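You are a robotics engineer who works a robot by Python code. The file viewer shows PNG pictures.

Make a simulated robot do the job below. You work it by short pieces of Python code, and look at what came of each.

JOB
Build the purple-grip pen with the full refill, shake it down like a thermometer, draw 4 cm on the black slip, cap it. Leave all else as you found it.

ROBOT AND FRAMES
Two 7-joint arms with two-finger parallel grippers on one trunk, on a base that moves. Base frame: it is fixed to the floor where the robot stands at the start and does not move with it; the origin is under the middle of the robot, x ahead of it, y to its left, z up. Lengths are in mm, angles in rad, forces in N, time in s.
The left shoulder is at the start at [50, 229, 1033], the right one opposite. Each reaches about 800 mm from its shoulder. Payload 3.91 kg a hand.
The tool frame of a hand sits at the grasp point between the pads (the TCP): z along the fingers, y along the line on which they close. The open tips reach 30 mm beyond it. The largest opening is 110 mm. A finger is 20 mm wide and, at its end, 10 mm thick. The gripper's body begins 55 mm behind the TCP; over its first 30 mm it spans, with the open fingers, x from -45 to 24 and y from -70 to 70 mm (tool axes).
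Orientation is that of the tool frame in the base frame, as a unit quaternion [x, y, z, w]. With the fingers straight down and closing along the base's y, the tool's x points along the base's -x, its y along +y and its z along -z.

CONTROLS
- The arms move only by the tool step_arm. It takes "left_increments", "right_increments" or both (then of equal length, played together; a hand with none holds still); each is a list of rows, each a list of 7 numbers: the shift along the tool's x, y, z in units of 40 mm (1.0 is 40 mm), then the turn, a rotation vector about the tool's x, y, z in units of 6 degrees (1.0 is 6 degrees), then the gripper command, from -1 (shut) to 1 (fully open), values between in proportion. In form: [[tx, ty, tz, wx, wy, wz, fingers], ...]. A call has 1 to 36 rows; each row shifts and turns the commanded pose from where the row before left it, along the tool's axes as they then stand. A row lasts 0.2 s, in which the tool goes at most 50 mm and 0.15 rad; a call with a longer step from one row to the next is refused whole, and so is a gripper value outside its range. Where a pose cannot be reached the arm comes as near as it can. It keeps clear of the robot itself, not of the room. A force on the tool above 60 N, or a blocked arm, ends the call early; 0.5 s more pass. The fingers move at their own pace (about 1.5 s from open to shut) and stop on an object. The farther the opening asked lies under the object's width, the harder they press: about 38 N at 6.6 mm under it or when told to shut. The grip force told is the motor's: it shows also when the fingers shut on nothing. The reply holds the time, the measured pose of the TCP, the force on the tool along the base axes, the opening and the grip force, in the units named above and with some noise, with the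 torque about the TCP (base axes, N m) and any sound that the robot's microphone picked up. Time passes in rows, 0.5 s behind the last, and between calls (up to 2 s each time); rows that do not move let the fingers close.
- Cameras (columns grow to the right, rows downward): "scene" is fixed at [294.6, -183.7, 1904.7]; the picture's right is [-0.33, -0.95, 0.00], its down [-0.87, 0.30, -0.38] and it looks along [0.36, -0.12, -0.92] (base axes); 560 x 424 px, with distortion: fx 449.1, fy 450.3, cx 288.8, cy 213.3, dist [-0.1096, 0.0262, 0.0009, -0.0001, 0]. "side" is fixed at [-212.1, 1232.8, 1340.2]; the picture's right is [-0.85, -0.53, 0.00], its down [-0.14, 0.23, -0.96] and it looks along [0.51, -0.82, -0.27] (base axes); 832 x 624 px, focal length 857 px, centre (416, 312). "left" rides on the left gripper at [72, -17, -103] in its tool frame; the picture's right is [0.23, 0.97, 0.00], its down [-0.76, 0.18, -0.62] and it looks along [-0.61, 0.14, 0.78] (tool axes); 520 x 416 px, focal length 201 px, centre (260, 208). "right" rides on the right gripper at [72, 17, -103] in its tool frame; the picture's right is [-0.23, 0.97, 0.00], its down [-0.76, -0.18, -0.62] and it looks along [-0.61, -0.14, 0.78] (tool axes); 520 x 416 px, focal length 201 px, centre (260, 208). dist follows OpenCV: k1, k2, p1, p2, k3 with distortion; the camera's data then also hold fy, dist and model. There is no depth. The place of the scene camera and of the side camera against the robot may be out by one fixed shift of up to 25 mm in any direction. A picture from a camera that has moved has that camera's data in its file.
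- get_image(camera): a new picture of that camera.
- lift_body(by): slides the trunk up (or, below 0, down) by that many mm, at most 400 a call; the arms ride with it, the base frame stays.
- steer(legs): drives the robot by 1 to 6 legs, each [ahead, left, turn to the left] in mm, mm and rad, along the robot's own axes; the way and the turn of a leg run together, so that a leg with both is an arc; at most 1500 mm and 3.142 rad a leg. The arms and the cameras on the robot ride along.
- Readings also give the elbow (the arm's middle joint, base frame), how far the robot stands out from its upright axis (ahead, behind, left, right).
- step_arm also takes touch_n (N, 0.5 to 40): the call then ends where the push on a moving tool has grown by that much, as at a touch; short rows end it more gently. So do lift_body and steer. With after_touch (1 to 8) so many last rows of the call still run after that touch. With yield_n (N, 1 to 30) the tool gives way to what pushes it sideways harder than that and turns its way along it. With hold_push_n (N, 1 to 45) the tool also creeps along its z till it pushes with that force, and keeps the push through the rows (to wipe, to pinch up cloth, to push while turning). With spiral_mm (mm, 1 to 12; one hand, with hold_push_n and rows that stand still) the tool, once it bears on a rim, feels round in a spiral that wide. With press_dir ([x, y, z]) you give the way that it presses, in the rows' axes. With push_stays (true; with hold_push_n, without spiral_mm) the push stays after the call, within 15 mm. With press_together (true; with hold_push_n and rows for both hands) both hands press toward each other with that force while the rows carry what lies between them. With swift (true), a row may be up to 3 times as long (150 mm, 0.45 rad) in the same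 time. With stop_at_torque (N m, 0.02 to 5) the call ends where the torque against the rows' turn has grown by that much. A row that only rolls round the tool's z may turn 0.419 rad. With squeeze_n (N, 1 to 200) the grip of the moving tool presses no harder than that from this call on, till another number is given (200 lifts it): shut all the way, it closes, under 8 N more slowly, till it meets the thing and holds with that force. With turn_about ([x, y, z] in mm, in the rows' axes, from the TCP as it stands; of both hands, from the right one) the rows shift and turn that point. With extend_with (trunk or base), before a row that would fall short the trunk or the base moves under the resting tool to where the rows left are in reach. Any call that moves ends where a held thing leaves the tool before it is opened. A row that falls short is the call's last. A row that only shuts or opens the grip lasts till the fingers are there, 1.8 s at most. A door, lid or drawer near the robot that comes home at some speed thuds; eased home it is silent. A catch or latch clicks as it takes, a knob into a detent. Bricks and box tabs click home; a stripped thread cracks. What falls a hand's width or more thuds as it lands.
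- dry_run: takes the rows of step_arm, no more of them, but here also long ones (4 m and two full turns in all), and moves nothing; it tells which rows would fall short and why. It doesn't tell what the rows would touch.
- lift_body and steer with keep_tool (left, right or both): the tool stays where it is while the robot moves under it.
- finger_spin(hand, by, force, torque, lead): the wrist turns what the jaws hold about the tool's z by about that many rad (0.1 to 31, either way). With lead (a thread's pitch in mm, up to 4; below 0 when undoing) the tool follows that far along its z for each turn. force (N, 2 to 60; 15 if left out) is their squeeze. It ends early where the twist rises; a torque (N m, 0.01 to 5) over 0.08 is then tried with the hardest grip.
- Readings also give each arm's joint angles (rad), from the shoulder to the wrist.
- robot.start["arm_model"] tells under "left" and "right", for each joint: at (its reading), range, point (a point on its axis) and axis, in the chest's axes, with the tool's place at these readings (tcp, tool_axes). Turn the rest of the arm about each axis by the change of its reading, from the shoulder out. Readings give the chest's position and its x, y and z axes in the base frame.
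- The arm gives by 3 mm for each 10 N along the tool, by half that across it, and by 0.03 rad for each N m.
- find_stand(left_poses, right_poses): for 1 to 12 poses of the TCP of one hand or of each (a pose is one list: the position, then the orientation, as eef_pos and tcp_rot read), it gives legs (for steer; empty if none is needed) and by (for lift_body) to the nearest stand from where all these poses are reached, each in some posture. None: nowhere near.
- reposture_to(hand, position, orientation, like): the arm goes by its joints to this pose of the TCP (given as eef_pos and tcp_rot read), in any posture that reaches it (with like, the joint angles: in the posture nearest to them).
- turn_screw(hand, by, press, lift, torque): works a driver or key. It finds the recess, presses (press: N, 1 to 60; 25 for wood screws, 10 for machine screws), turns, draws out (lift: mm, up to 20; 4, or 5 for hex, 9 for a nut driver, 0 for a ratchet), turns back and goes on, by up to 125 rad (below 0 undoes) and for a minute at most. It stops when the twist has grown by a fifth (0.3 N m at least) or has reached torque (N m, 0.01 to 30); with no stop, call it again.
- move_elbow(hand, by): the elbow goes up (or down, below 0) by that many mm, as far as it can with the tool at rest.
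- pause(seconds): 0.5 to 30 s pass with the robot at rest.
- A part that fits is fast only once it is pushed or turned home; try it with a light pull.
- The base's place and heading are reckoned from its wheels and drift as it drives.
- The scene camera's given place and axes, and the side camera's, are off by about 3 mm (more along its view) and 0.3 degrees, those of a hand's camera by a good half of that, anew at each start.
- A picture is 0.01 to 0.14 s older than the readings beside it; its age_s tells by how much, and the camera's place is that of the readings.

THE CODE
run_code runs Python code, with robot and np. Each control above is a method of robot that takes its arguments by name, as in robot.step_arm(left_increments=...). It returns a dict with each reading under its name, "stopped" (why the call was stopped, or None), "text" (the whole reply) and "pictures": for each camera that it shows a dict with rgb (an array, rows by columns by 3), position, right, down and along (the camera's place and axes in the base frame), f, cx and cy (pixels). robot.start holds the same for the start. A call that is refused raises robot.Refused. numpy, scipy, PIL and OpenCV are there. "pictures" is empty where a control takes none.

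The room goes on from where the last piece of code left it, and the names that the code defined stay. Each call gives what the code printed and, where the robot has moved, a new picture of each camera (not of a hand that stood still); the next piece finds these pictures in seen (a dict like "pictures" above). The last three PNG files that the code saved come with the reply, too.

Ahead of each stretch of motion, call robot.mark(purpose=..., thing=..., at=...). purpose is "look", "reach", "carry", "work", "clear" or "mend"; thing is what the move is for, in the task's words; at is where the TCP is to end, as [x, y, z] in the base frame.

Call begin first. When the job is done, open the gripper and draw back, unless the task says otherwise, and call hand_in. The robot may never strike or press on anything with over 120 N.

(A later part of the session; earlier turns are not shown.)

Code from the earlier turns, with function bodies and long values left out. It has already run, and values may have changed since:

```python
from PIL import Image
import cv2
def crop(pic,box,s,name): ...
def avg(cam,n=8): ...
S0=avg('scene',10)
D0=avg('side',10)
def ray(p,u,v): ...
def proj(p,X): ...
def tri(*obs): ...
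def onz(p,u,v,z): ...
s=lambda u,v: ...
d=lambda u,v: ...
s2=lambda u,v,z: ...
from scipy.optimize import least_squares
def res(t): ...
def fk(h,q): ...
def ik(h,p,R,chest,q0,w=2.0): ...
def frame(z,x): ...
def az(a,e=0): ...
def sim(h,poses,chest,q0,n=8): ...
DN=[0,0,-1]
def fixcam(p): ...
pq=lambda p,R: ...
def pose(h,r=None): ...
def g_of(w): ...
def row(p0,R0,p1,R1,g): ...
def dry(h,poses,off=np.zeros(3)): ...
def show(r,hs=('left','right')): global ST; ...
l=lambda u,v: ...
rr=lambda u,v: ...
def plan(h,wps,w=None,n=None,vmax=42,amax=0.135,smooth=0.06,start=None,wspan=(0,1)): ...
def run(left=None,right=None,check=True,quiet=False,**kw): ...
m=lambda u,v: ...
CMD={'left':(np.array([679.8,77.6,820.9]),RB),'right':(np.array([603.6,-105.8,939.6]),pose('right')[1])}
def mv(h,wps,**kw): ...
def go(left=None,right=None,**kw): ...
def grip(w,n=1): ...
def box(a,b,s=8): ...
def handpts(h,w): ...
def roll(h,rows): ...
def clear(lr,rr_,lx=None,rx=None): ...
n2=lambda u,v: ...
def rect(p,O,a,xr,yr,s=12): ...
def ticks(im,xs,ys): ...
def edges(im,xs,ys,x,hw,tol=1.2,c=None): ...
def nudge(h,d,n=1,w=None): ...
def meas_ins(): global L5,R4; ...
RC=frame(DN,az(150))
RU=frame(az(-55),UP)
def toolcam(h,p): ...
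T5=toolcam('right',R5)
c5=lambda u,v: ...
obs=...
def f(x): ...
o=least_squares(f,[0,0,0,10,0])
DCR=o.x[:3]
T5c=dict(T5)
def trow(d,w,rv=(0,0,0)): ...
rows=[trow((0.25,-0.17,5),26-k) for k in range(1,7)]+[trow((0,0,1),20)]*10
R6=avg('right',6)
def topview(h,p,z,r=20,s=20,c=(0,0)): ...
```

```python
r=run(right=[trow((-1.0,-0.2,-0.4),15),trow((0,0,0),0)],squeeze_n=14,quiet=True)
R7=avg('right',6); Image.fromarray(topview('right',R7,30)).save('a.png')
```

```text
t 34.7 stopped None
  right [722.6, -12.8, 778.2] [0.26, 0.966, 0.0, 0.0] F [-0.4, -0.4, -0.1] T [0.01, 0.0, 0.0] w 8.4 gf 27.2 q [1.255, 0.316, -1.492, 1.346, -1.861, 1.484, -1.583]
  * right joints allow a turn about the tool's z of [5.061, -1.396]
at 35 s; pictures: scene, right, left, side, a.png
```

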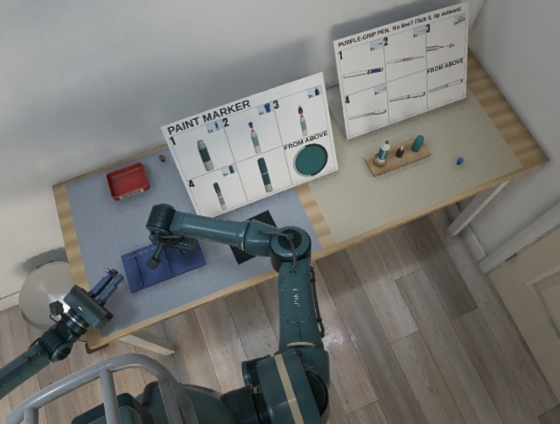

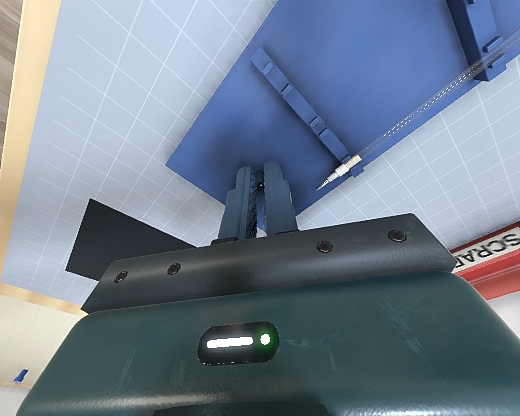

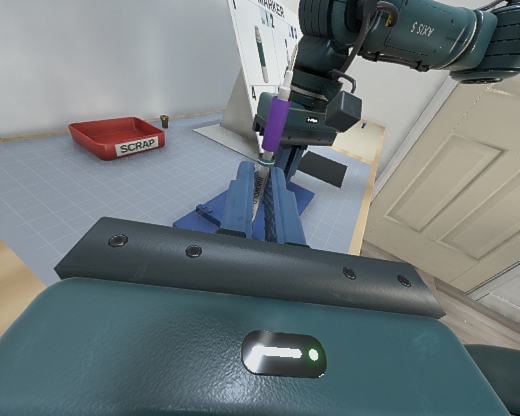

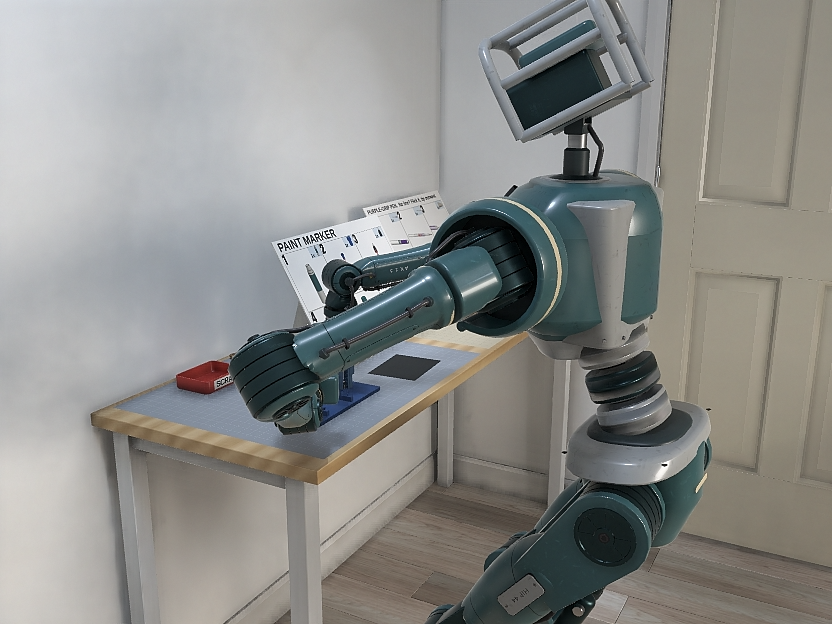

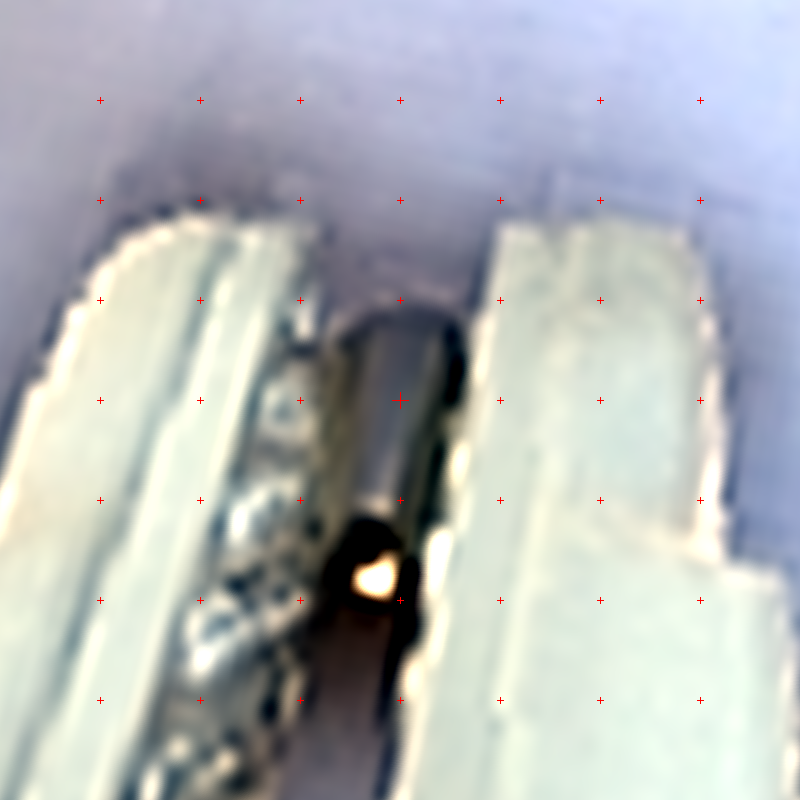

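```python
CMD['right']=(pose('right')[0],RC); CMD['left']=(pose('left')[0],RU)
PA=CMD['left'][0]+pose('left')[1]@[60,0,18.5]; print(PA)
RC2=frame(DN,az(118))
rr_=mv('right',[([721,-11,830],RC),([690,90,975],frame(DN,az(125))),([PA[0],PA[1],982],RC2),([PA[0],PA[1],968],RC2)],n=13,smooth=0.04)
PEN=box((-54,-5,13),(79,5,23),5)
clear([],rr_,PEN)
robot.mark(purpose='carry',thing='nose cone',at=[PA[0],PA[1],938])
r=go(right=rr_)
def look2(a='a.png',b='b.png'):
    global Rn,Ln
    Rn=avg('right',6);Ln=avg('left',6)
    Image.fromarray(topview('right',Rn,30,r=25,s=16,c=(10,0))).save(a)
    im,xs,ys,_=rect(toolcam('left',Ln),np.array([0,0,18.5]),np.array([1.,0,0]),(35,100),(-16,16),18); Image.fromarray(ticks(im,xs,ys)).save(b)
look2()
```

```text
[674.62 149.06 907.98]
gap [59. 67. 66. 52. 51. 64. 77. 62. 47. 32. 23. 16. 11.]
zmin [[794. 794. 794. 794. 794. 794. 794. 794. 794. 794. 794. 794. 794.]
 [755. 776. 803. 826. 848. 871. 893. 916. 937. 947. 950. 943. 938.]]
t 37.6 stopped None
  left [664.0, 164.3, 847.9] [0.626, -0.329, 0.625, 0.329] F [-0.3, 0.1, 0.0] T [-0.02, 0.0, 0.01] w 10.0 gf 37.7 q [1.021, 1.051, -1.754, 1.922, 1.171, 0.497, 3.021]
  right [674.3, 149.5, 969.8] [0.513, 0.858, 0.002, -0.001] F [-0.1, -0.4, 0.1] T [0.01, 0.03, 0.0] w 8.3 gf 27.0 q [1.6, -0.106, -1.382, 1.182, -1.613, 1.754, -0.775]
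  * right joints allow a turn about the tool's z of [3.84, -2.094]
   err right [-0.32  0.44  1.8 ] [ 0.26 -0.02  0.25]
at 38 s; pictures: scene, right, left, side, a.png, b.png
```

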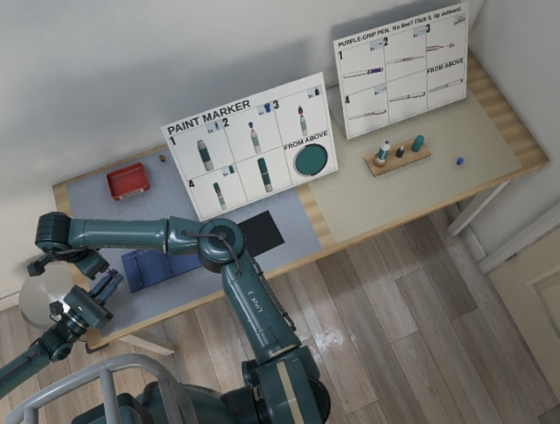

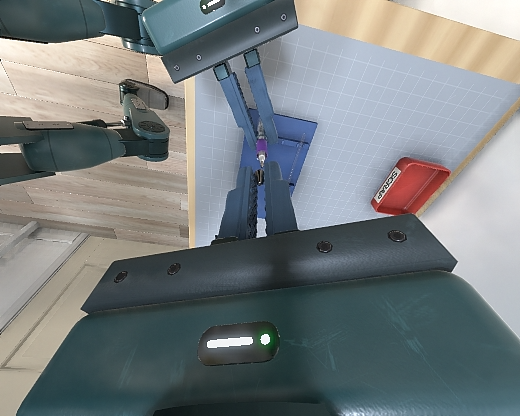

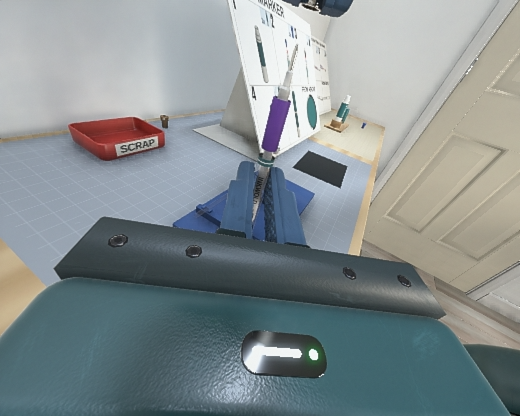

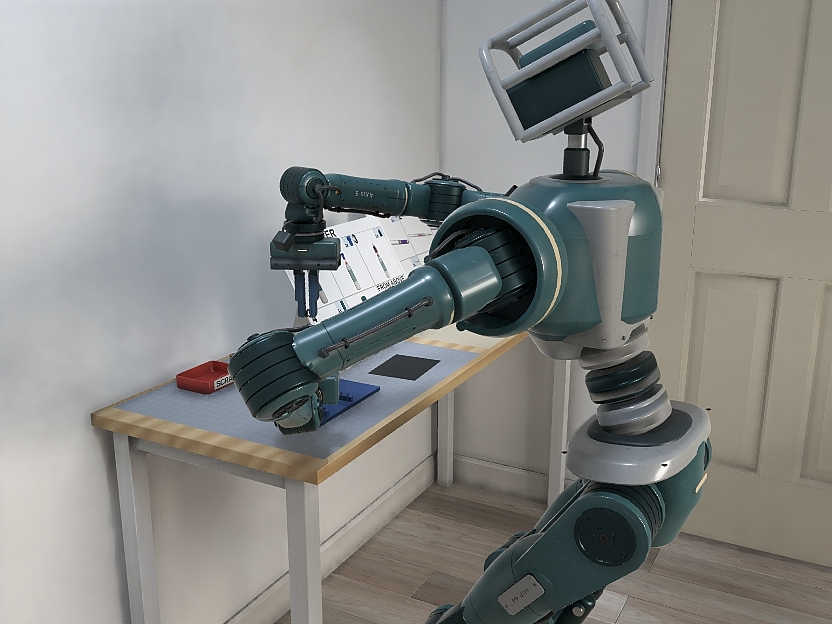

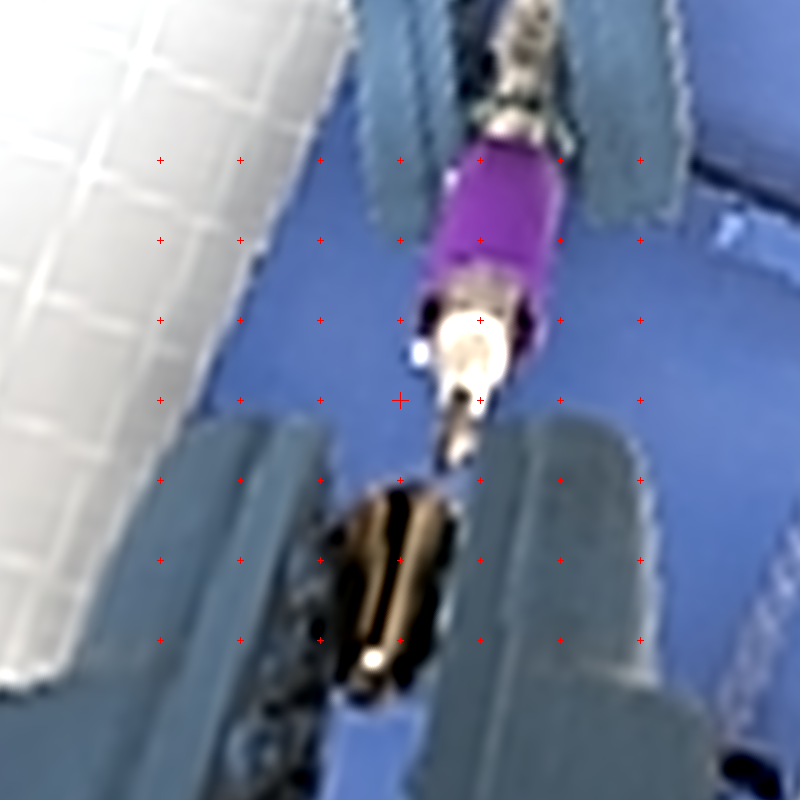

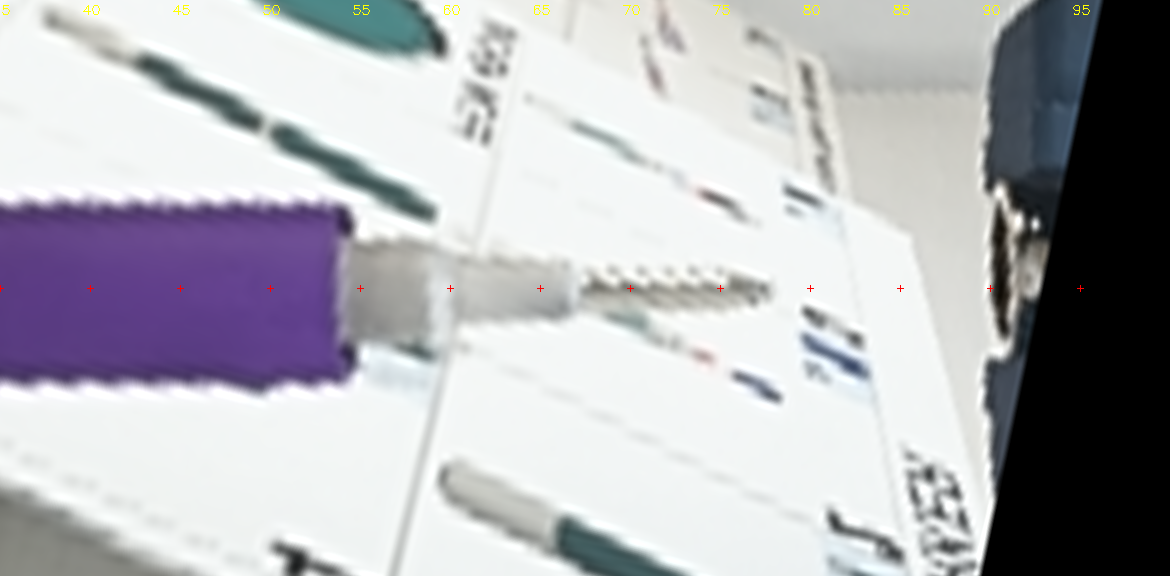

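```python
rows=[trow((-0.2,0.75,4),0)]*2+[trow((0,0,3),0)]*5
r=run(right=rows,touch_n=2.5)
look2()
```

```text
t 39.4 stopped None
  left [664.0, 164.2, 847.9] [0.627, -0.328, 0.626, 0.328] F [-0.3, 0.4, 0.3] T [0.03, -0.01, 0.0] w 10.0 gf 37.7 q [1.021, 1.051, -1.754, 1.922, 1.171, 0.497, 3.021]
  right [676.9, 147.9, 944.2] [0.513, 0.858, 0.002, -0.001] F [-0.1, 0.1, 0.8] T [-0.05, 0.01, 0.03] w 8.3 gf 26.7 q [1.562, -0.098, -1.41, 1.19, -1.637, 1.716, -0.778]
  * right joints allow a turn about the tool's z of [3.84, -2.094]
at 39 s; pictures: scene, right, side, a.png, b.png
```

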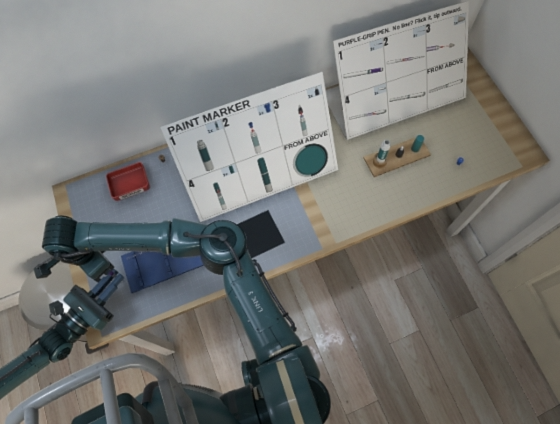

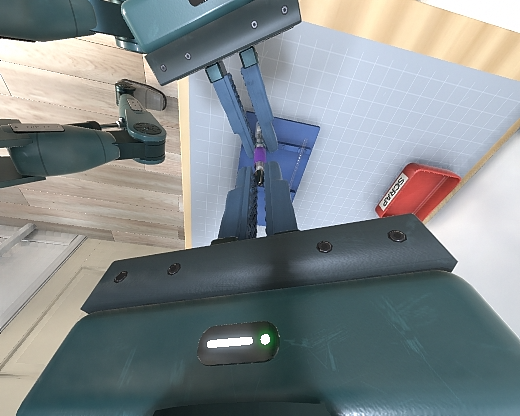

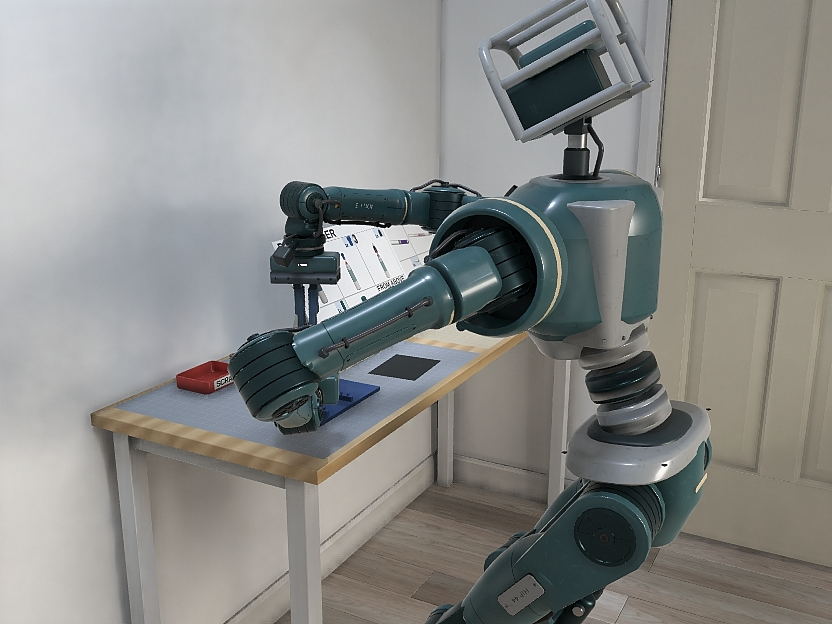

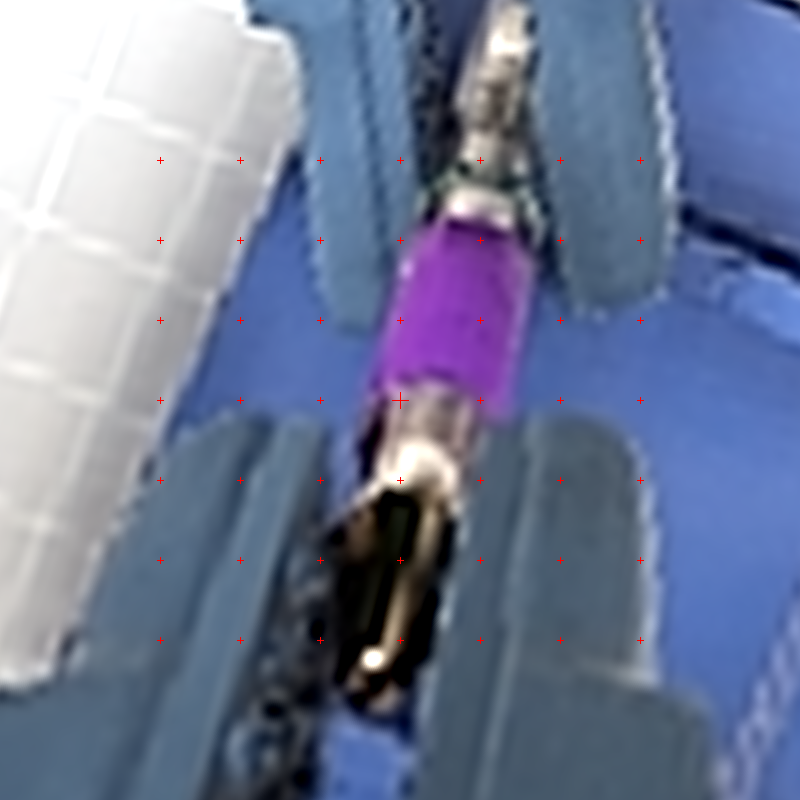

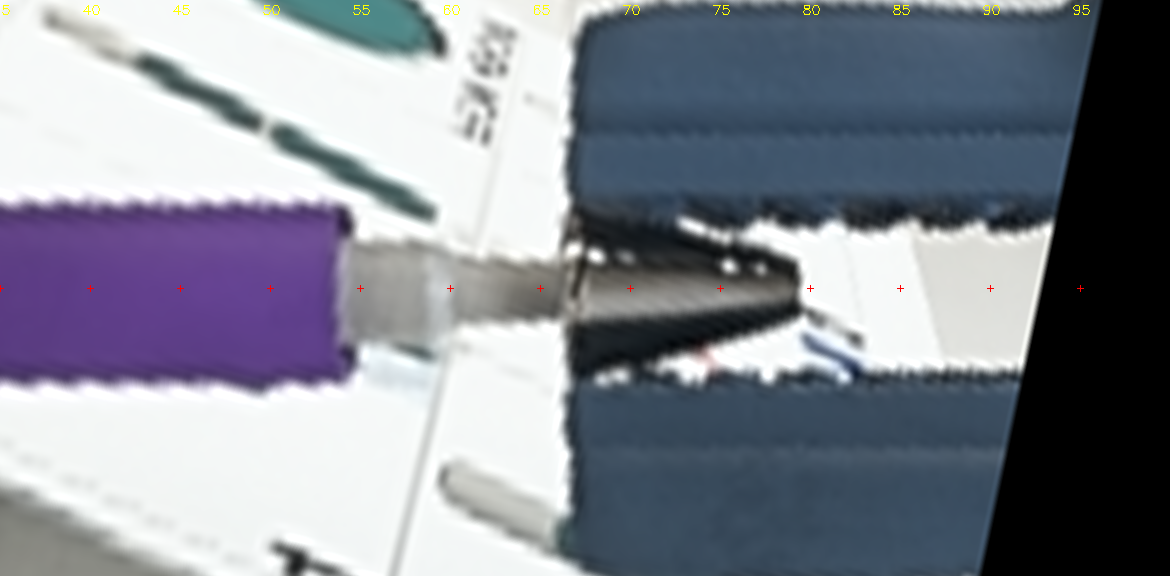

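```python
robot.mark(purpose='work',thing='nose cone onto the barrel',at=[676,149,937])
rows=[trow((0.45,0.05,0.8),0)]*2+[trow((0,0,0.8),0)]*10
r=run(right=rows,touch_n=2.5)
look2()
```

```text
t 42.1 stopped stopped in row 11 (right hand): the force on the tool changed by as much as was asked; the commanded pose now lies on the row's line, as far along as the tool got
  left [663.9, 165.3, 846.7] [0.627, -0.329, 0.625, 0.329] F [-0.1, -0.1, -0.5] T [0.05, 0.01, 0.02] w 10.0 gf 37.6 q [1.019, 1.049, -1.754, 1.918, 1.169, 0.499, 3.023]
  right [676.1, 149.7, 938.6] [0.513, 0.858, 0.002, -0.001] F [-0.4, 0.2, 0.6] T [-0.02, 0.01, -0.03] w 7.6 gf 26.5 q [1.553, -0.099, -1.419, 1.192, -1.644, 1.705, -0.777]
  * right joints allow a turn about the tool's z of [3.84, -2.094]
  * stopped in row 11 (right hand) the force on the tool changed by as much as was asked; the commanded pose now lies on the row's line, as far along as the tool got
at 42 s; pictures: scene, right, left, side, a.png, b.png
```

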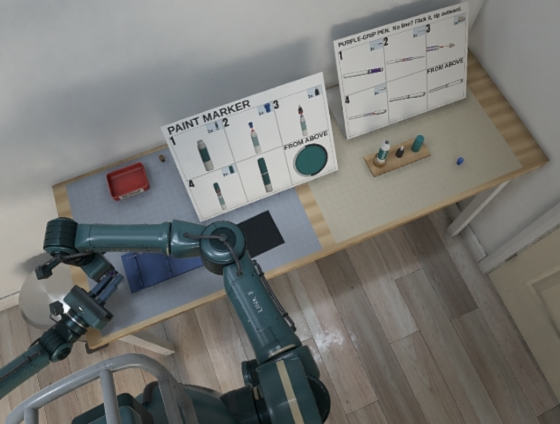

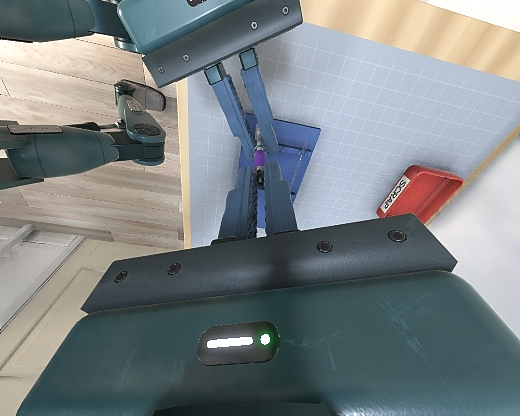

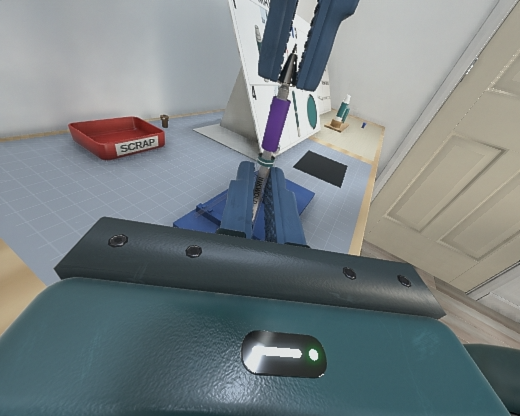

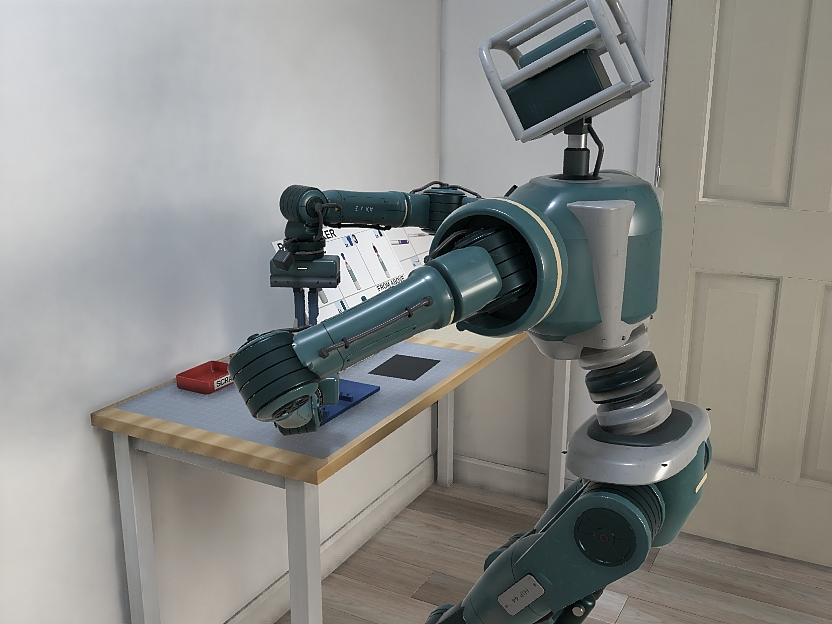

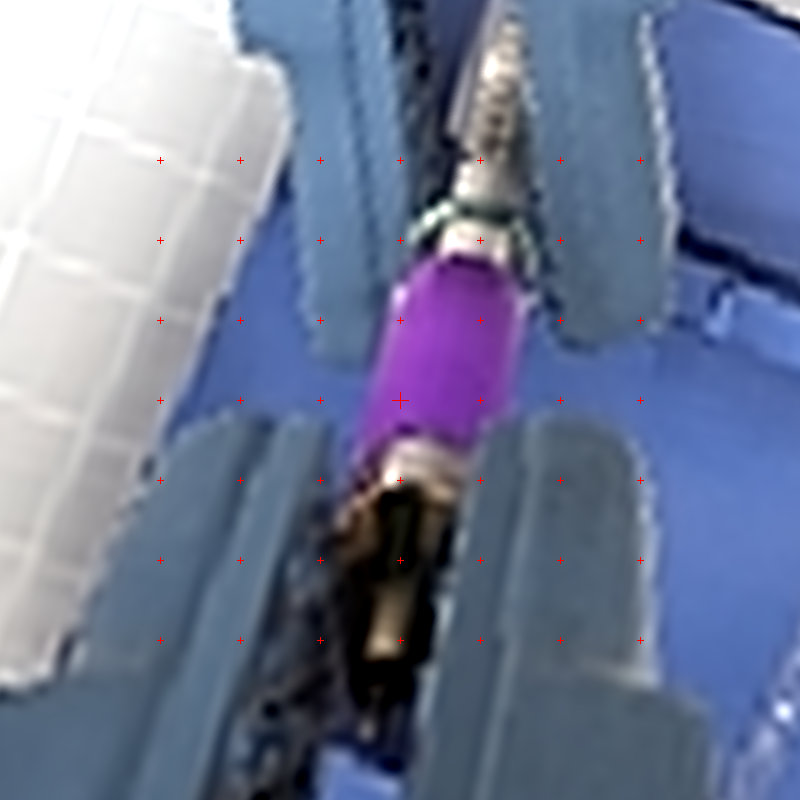

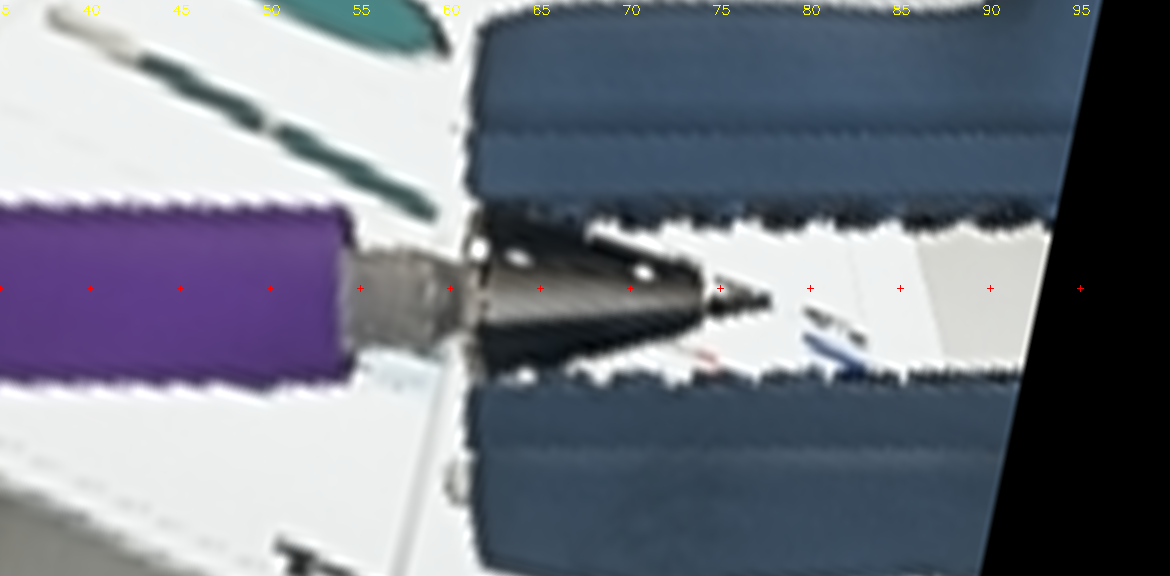

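```python
def warp(p,quad,W=1290,Hh=930):
    Mx=cv2.getPerspectiveTransform(np.float32(quad),np.float32([[0,0],[W,0],[W,Hh],[0,Hh]]))
    im=cv2.warpPerspective(p['rgb'].astype(np.float32),Mx,(W,Hh),flags=cv2.INTER_LANCZOS4)
    lo,hi=np.percentile(im,[0.5,90],axis=(0,1)); return np.clip((im-lo)/(hi-lo)*240,0,255).astype(np.uint8)
Image.fromarray(warp(S0,[(332.6,40.7),(468,1.3),(465.5,97.3),(346.8,139.3)])).save('a.png')
Image.fromarray(warp(S0,[(160.5,125.5),(323,72),(340,169),(200,222)])).save('b.png')
crop(D0,(400,195,455,245),22,'c.png')
```

```text
at 42 s; pictures: a.png, b.png, c.png
```

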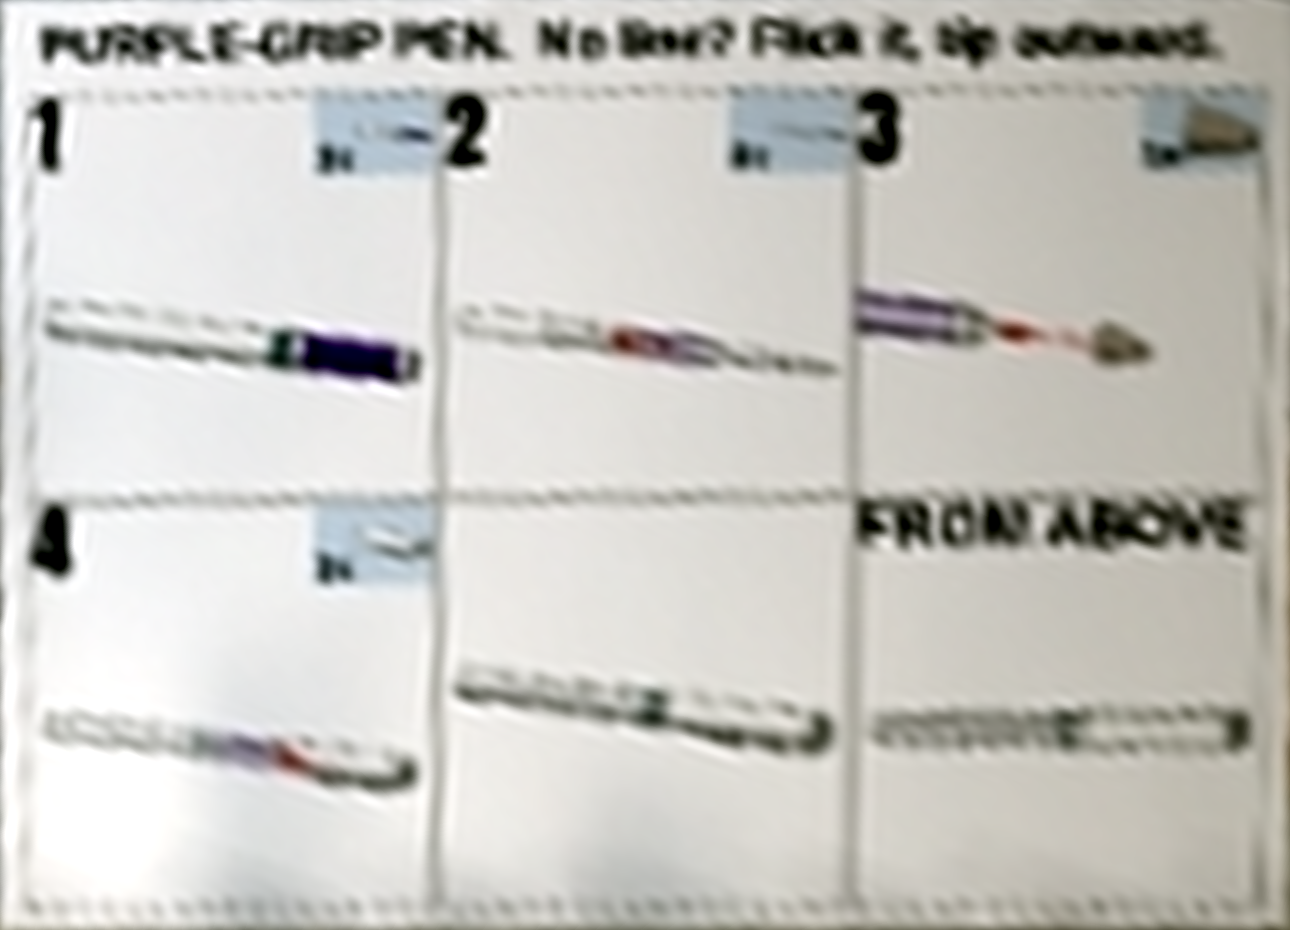

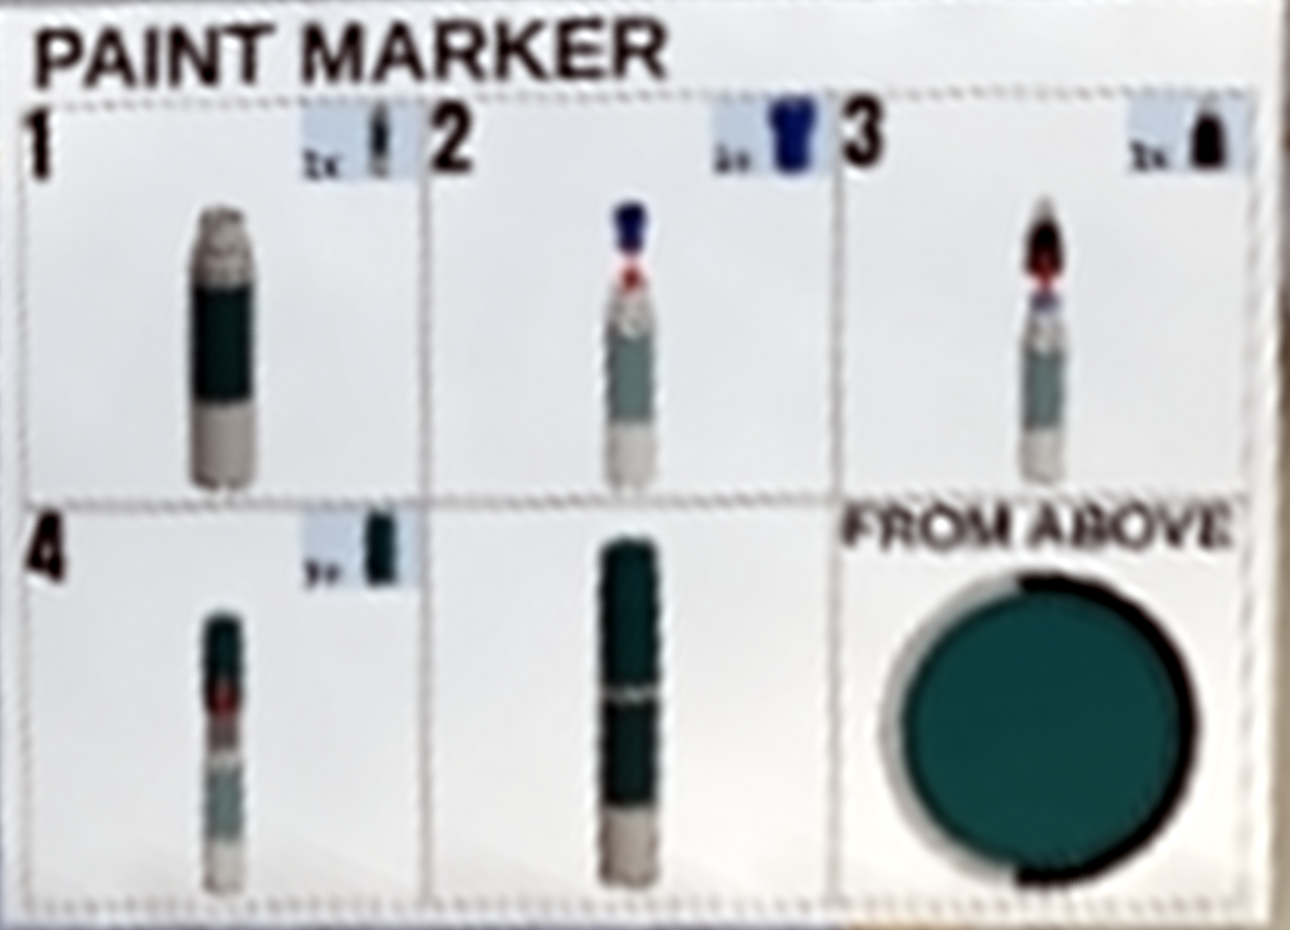

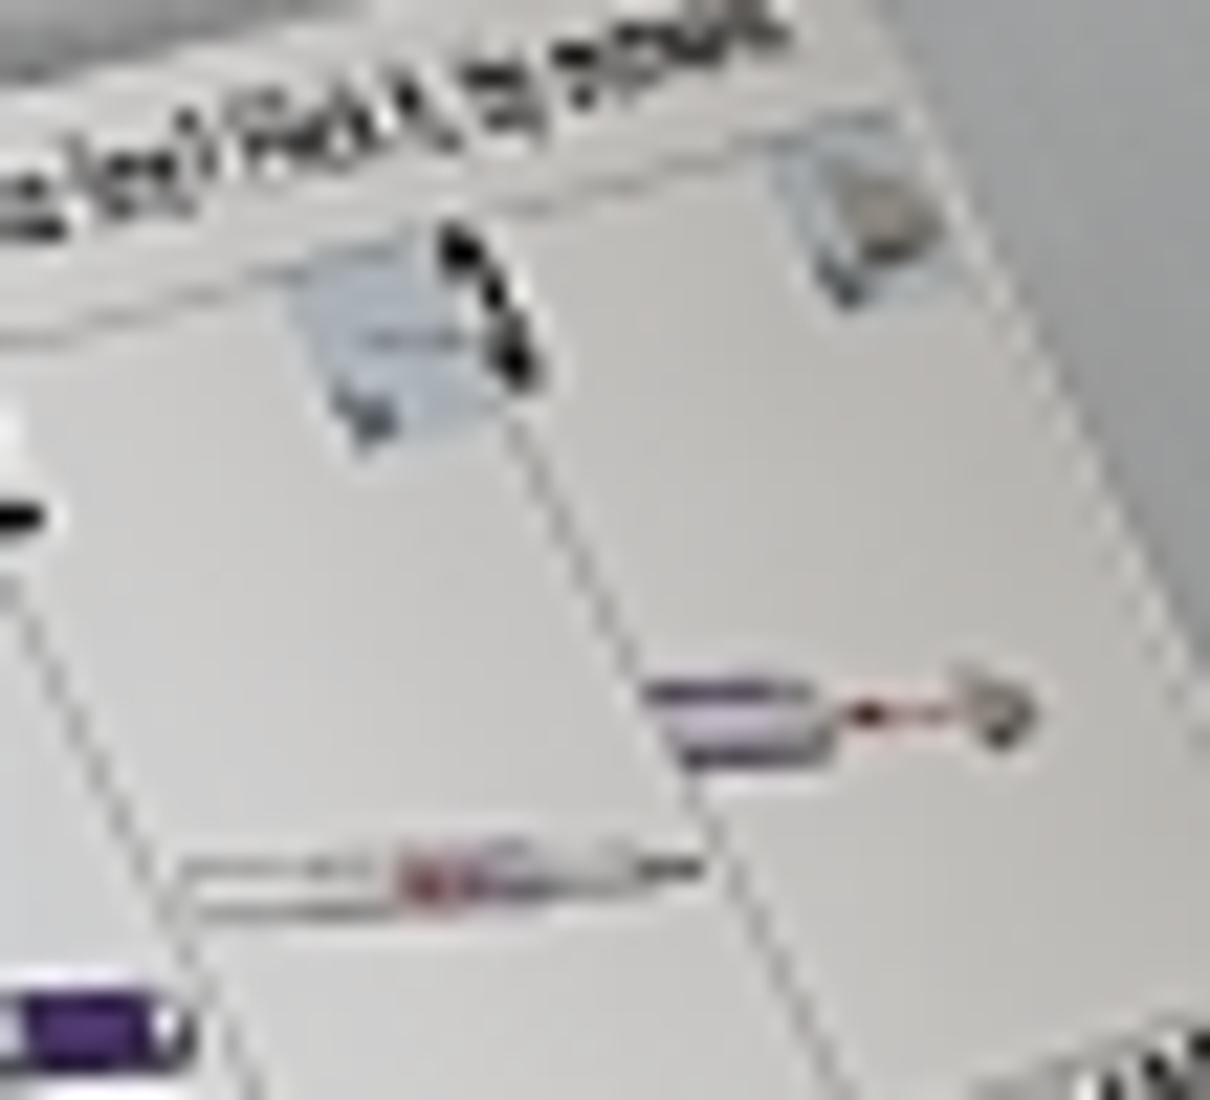

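```python
robot.mark(purpose='work',thing='nose cone onto the barrel',at=[676,149,937])
rows=[trow((0,0,0),0)]*3+[trow((0,0,0),0,(0,0,0.175))]*18
r=run(right=rows,hold_push_n=3.5,stop_at_torque=0.09)
look2()
```

```text
t 46.8 stopped None
  left [664.0, 165.0, 846.6] [0.628, -0.33, 0.624, 0.328] F [1.3, 0.3, -3.7] T [0.12, 0.08, 0.0] w 10.0 gf 37.5 q [1.021, 1.049, -1.754, 1.918, 1.171, 0.494, 3.021]
  right [674.4, 149.5, 937.7] [0.856, -0.517, -0.001, 0.0] F [-1.3, -0.1, 3.7] T [-0.01, 0.06, -0.02] w 7.5 gf 26.3 q [1.522, -0.106, -1.377, 1.192, -1.691, 1.737, 2.372]
  * right joints allow a turn about the tool's z of [0.524, -5.236]
at 47 s; pictures: scene, right, left, side, a.png, b.png
```

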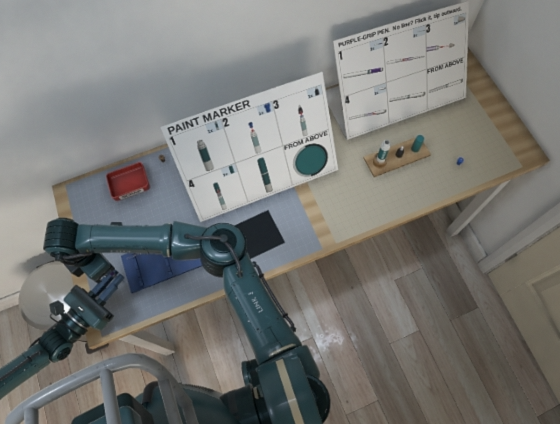

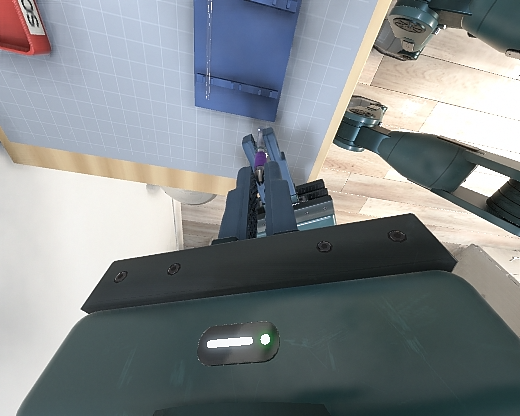

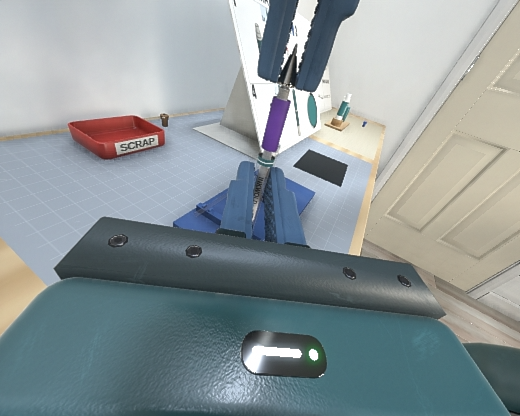

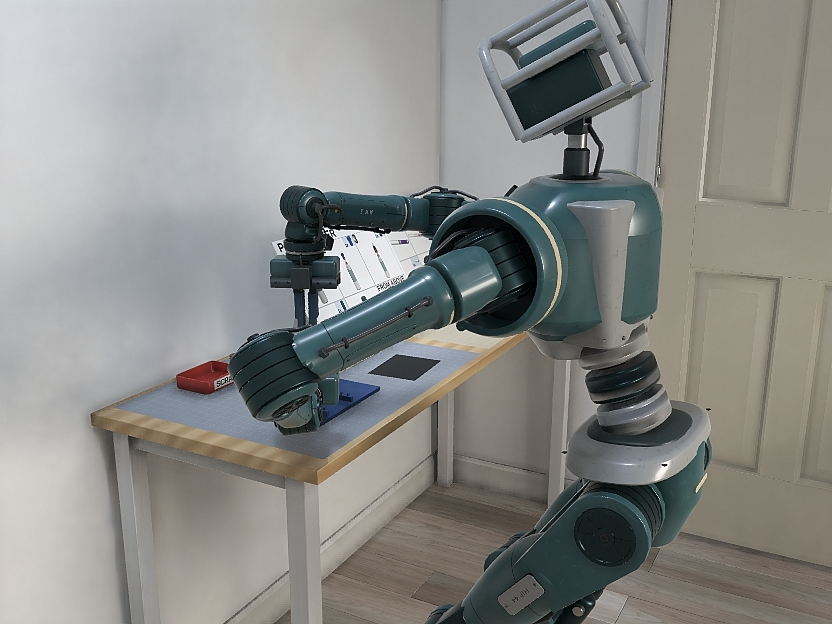

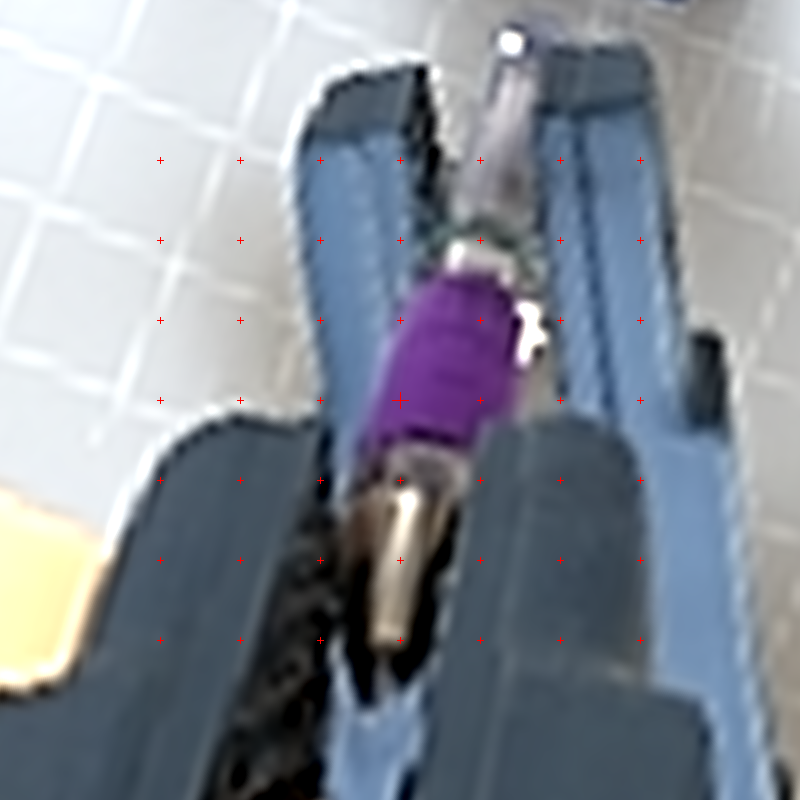

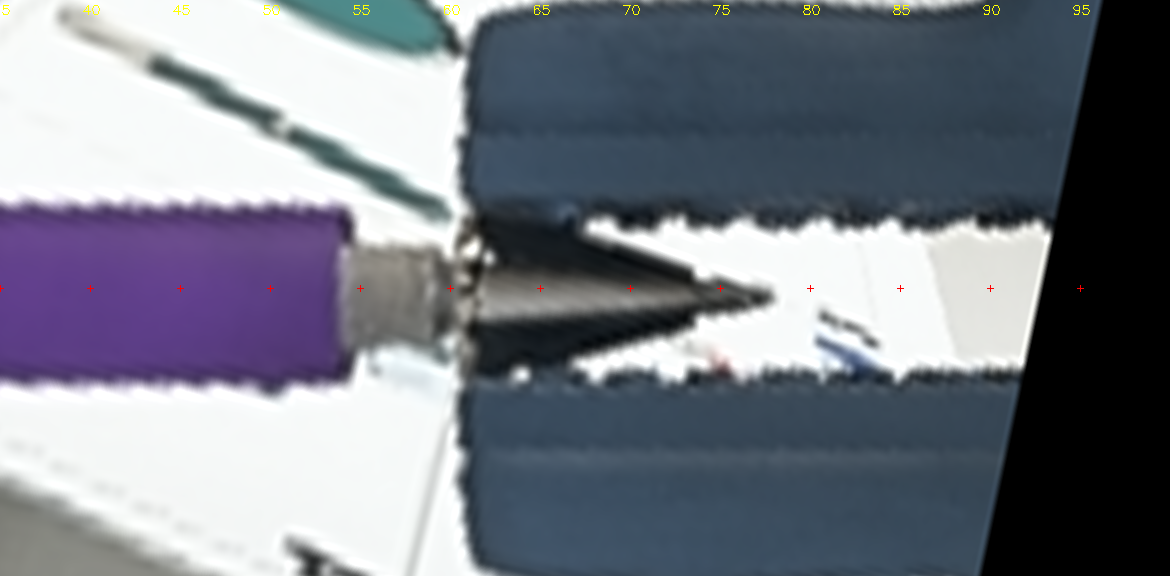

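```python
r=robot.finger_spin(hand='right',by=16,force=20,lead=0.9); show(r)
look2()
```

```text
t 72.5 stopped it turns too hard, or the strokes slip, at about 0.11 N m
  left [664.5, 165.8, 847.1] [0.627, -0.329, 0.625, 0.329] F [0.2, -0.3, 0.6] T [-0.01, 0.0, -0.03] w 10.0 gf 37.9 q [1.019, 1.051, -1.756, 1.918, 1.168, 0.501, 3.023]
  right [674.2, 149.6, 937.6] [0.919, -0.395, -0.002, 0.0] F [0.5, -0.1, -0.5] T [0.05, 0.04, 0.02] w 15.7 gf 0.1 q [1.63, -0.094, -1.531, 1.189, -1.525, 1.623, 2.101]
  * left_mean force [-0.01, 0.28, -0.45]
  * right_mean force [0.19, 0.17, 0.29]
  * fingers rolled 8.901
  * strokes 5
at 73 s; pictures: scene, right, left, side, a.png, b.png
```

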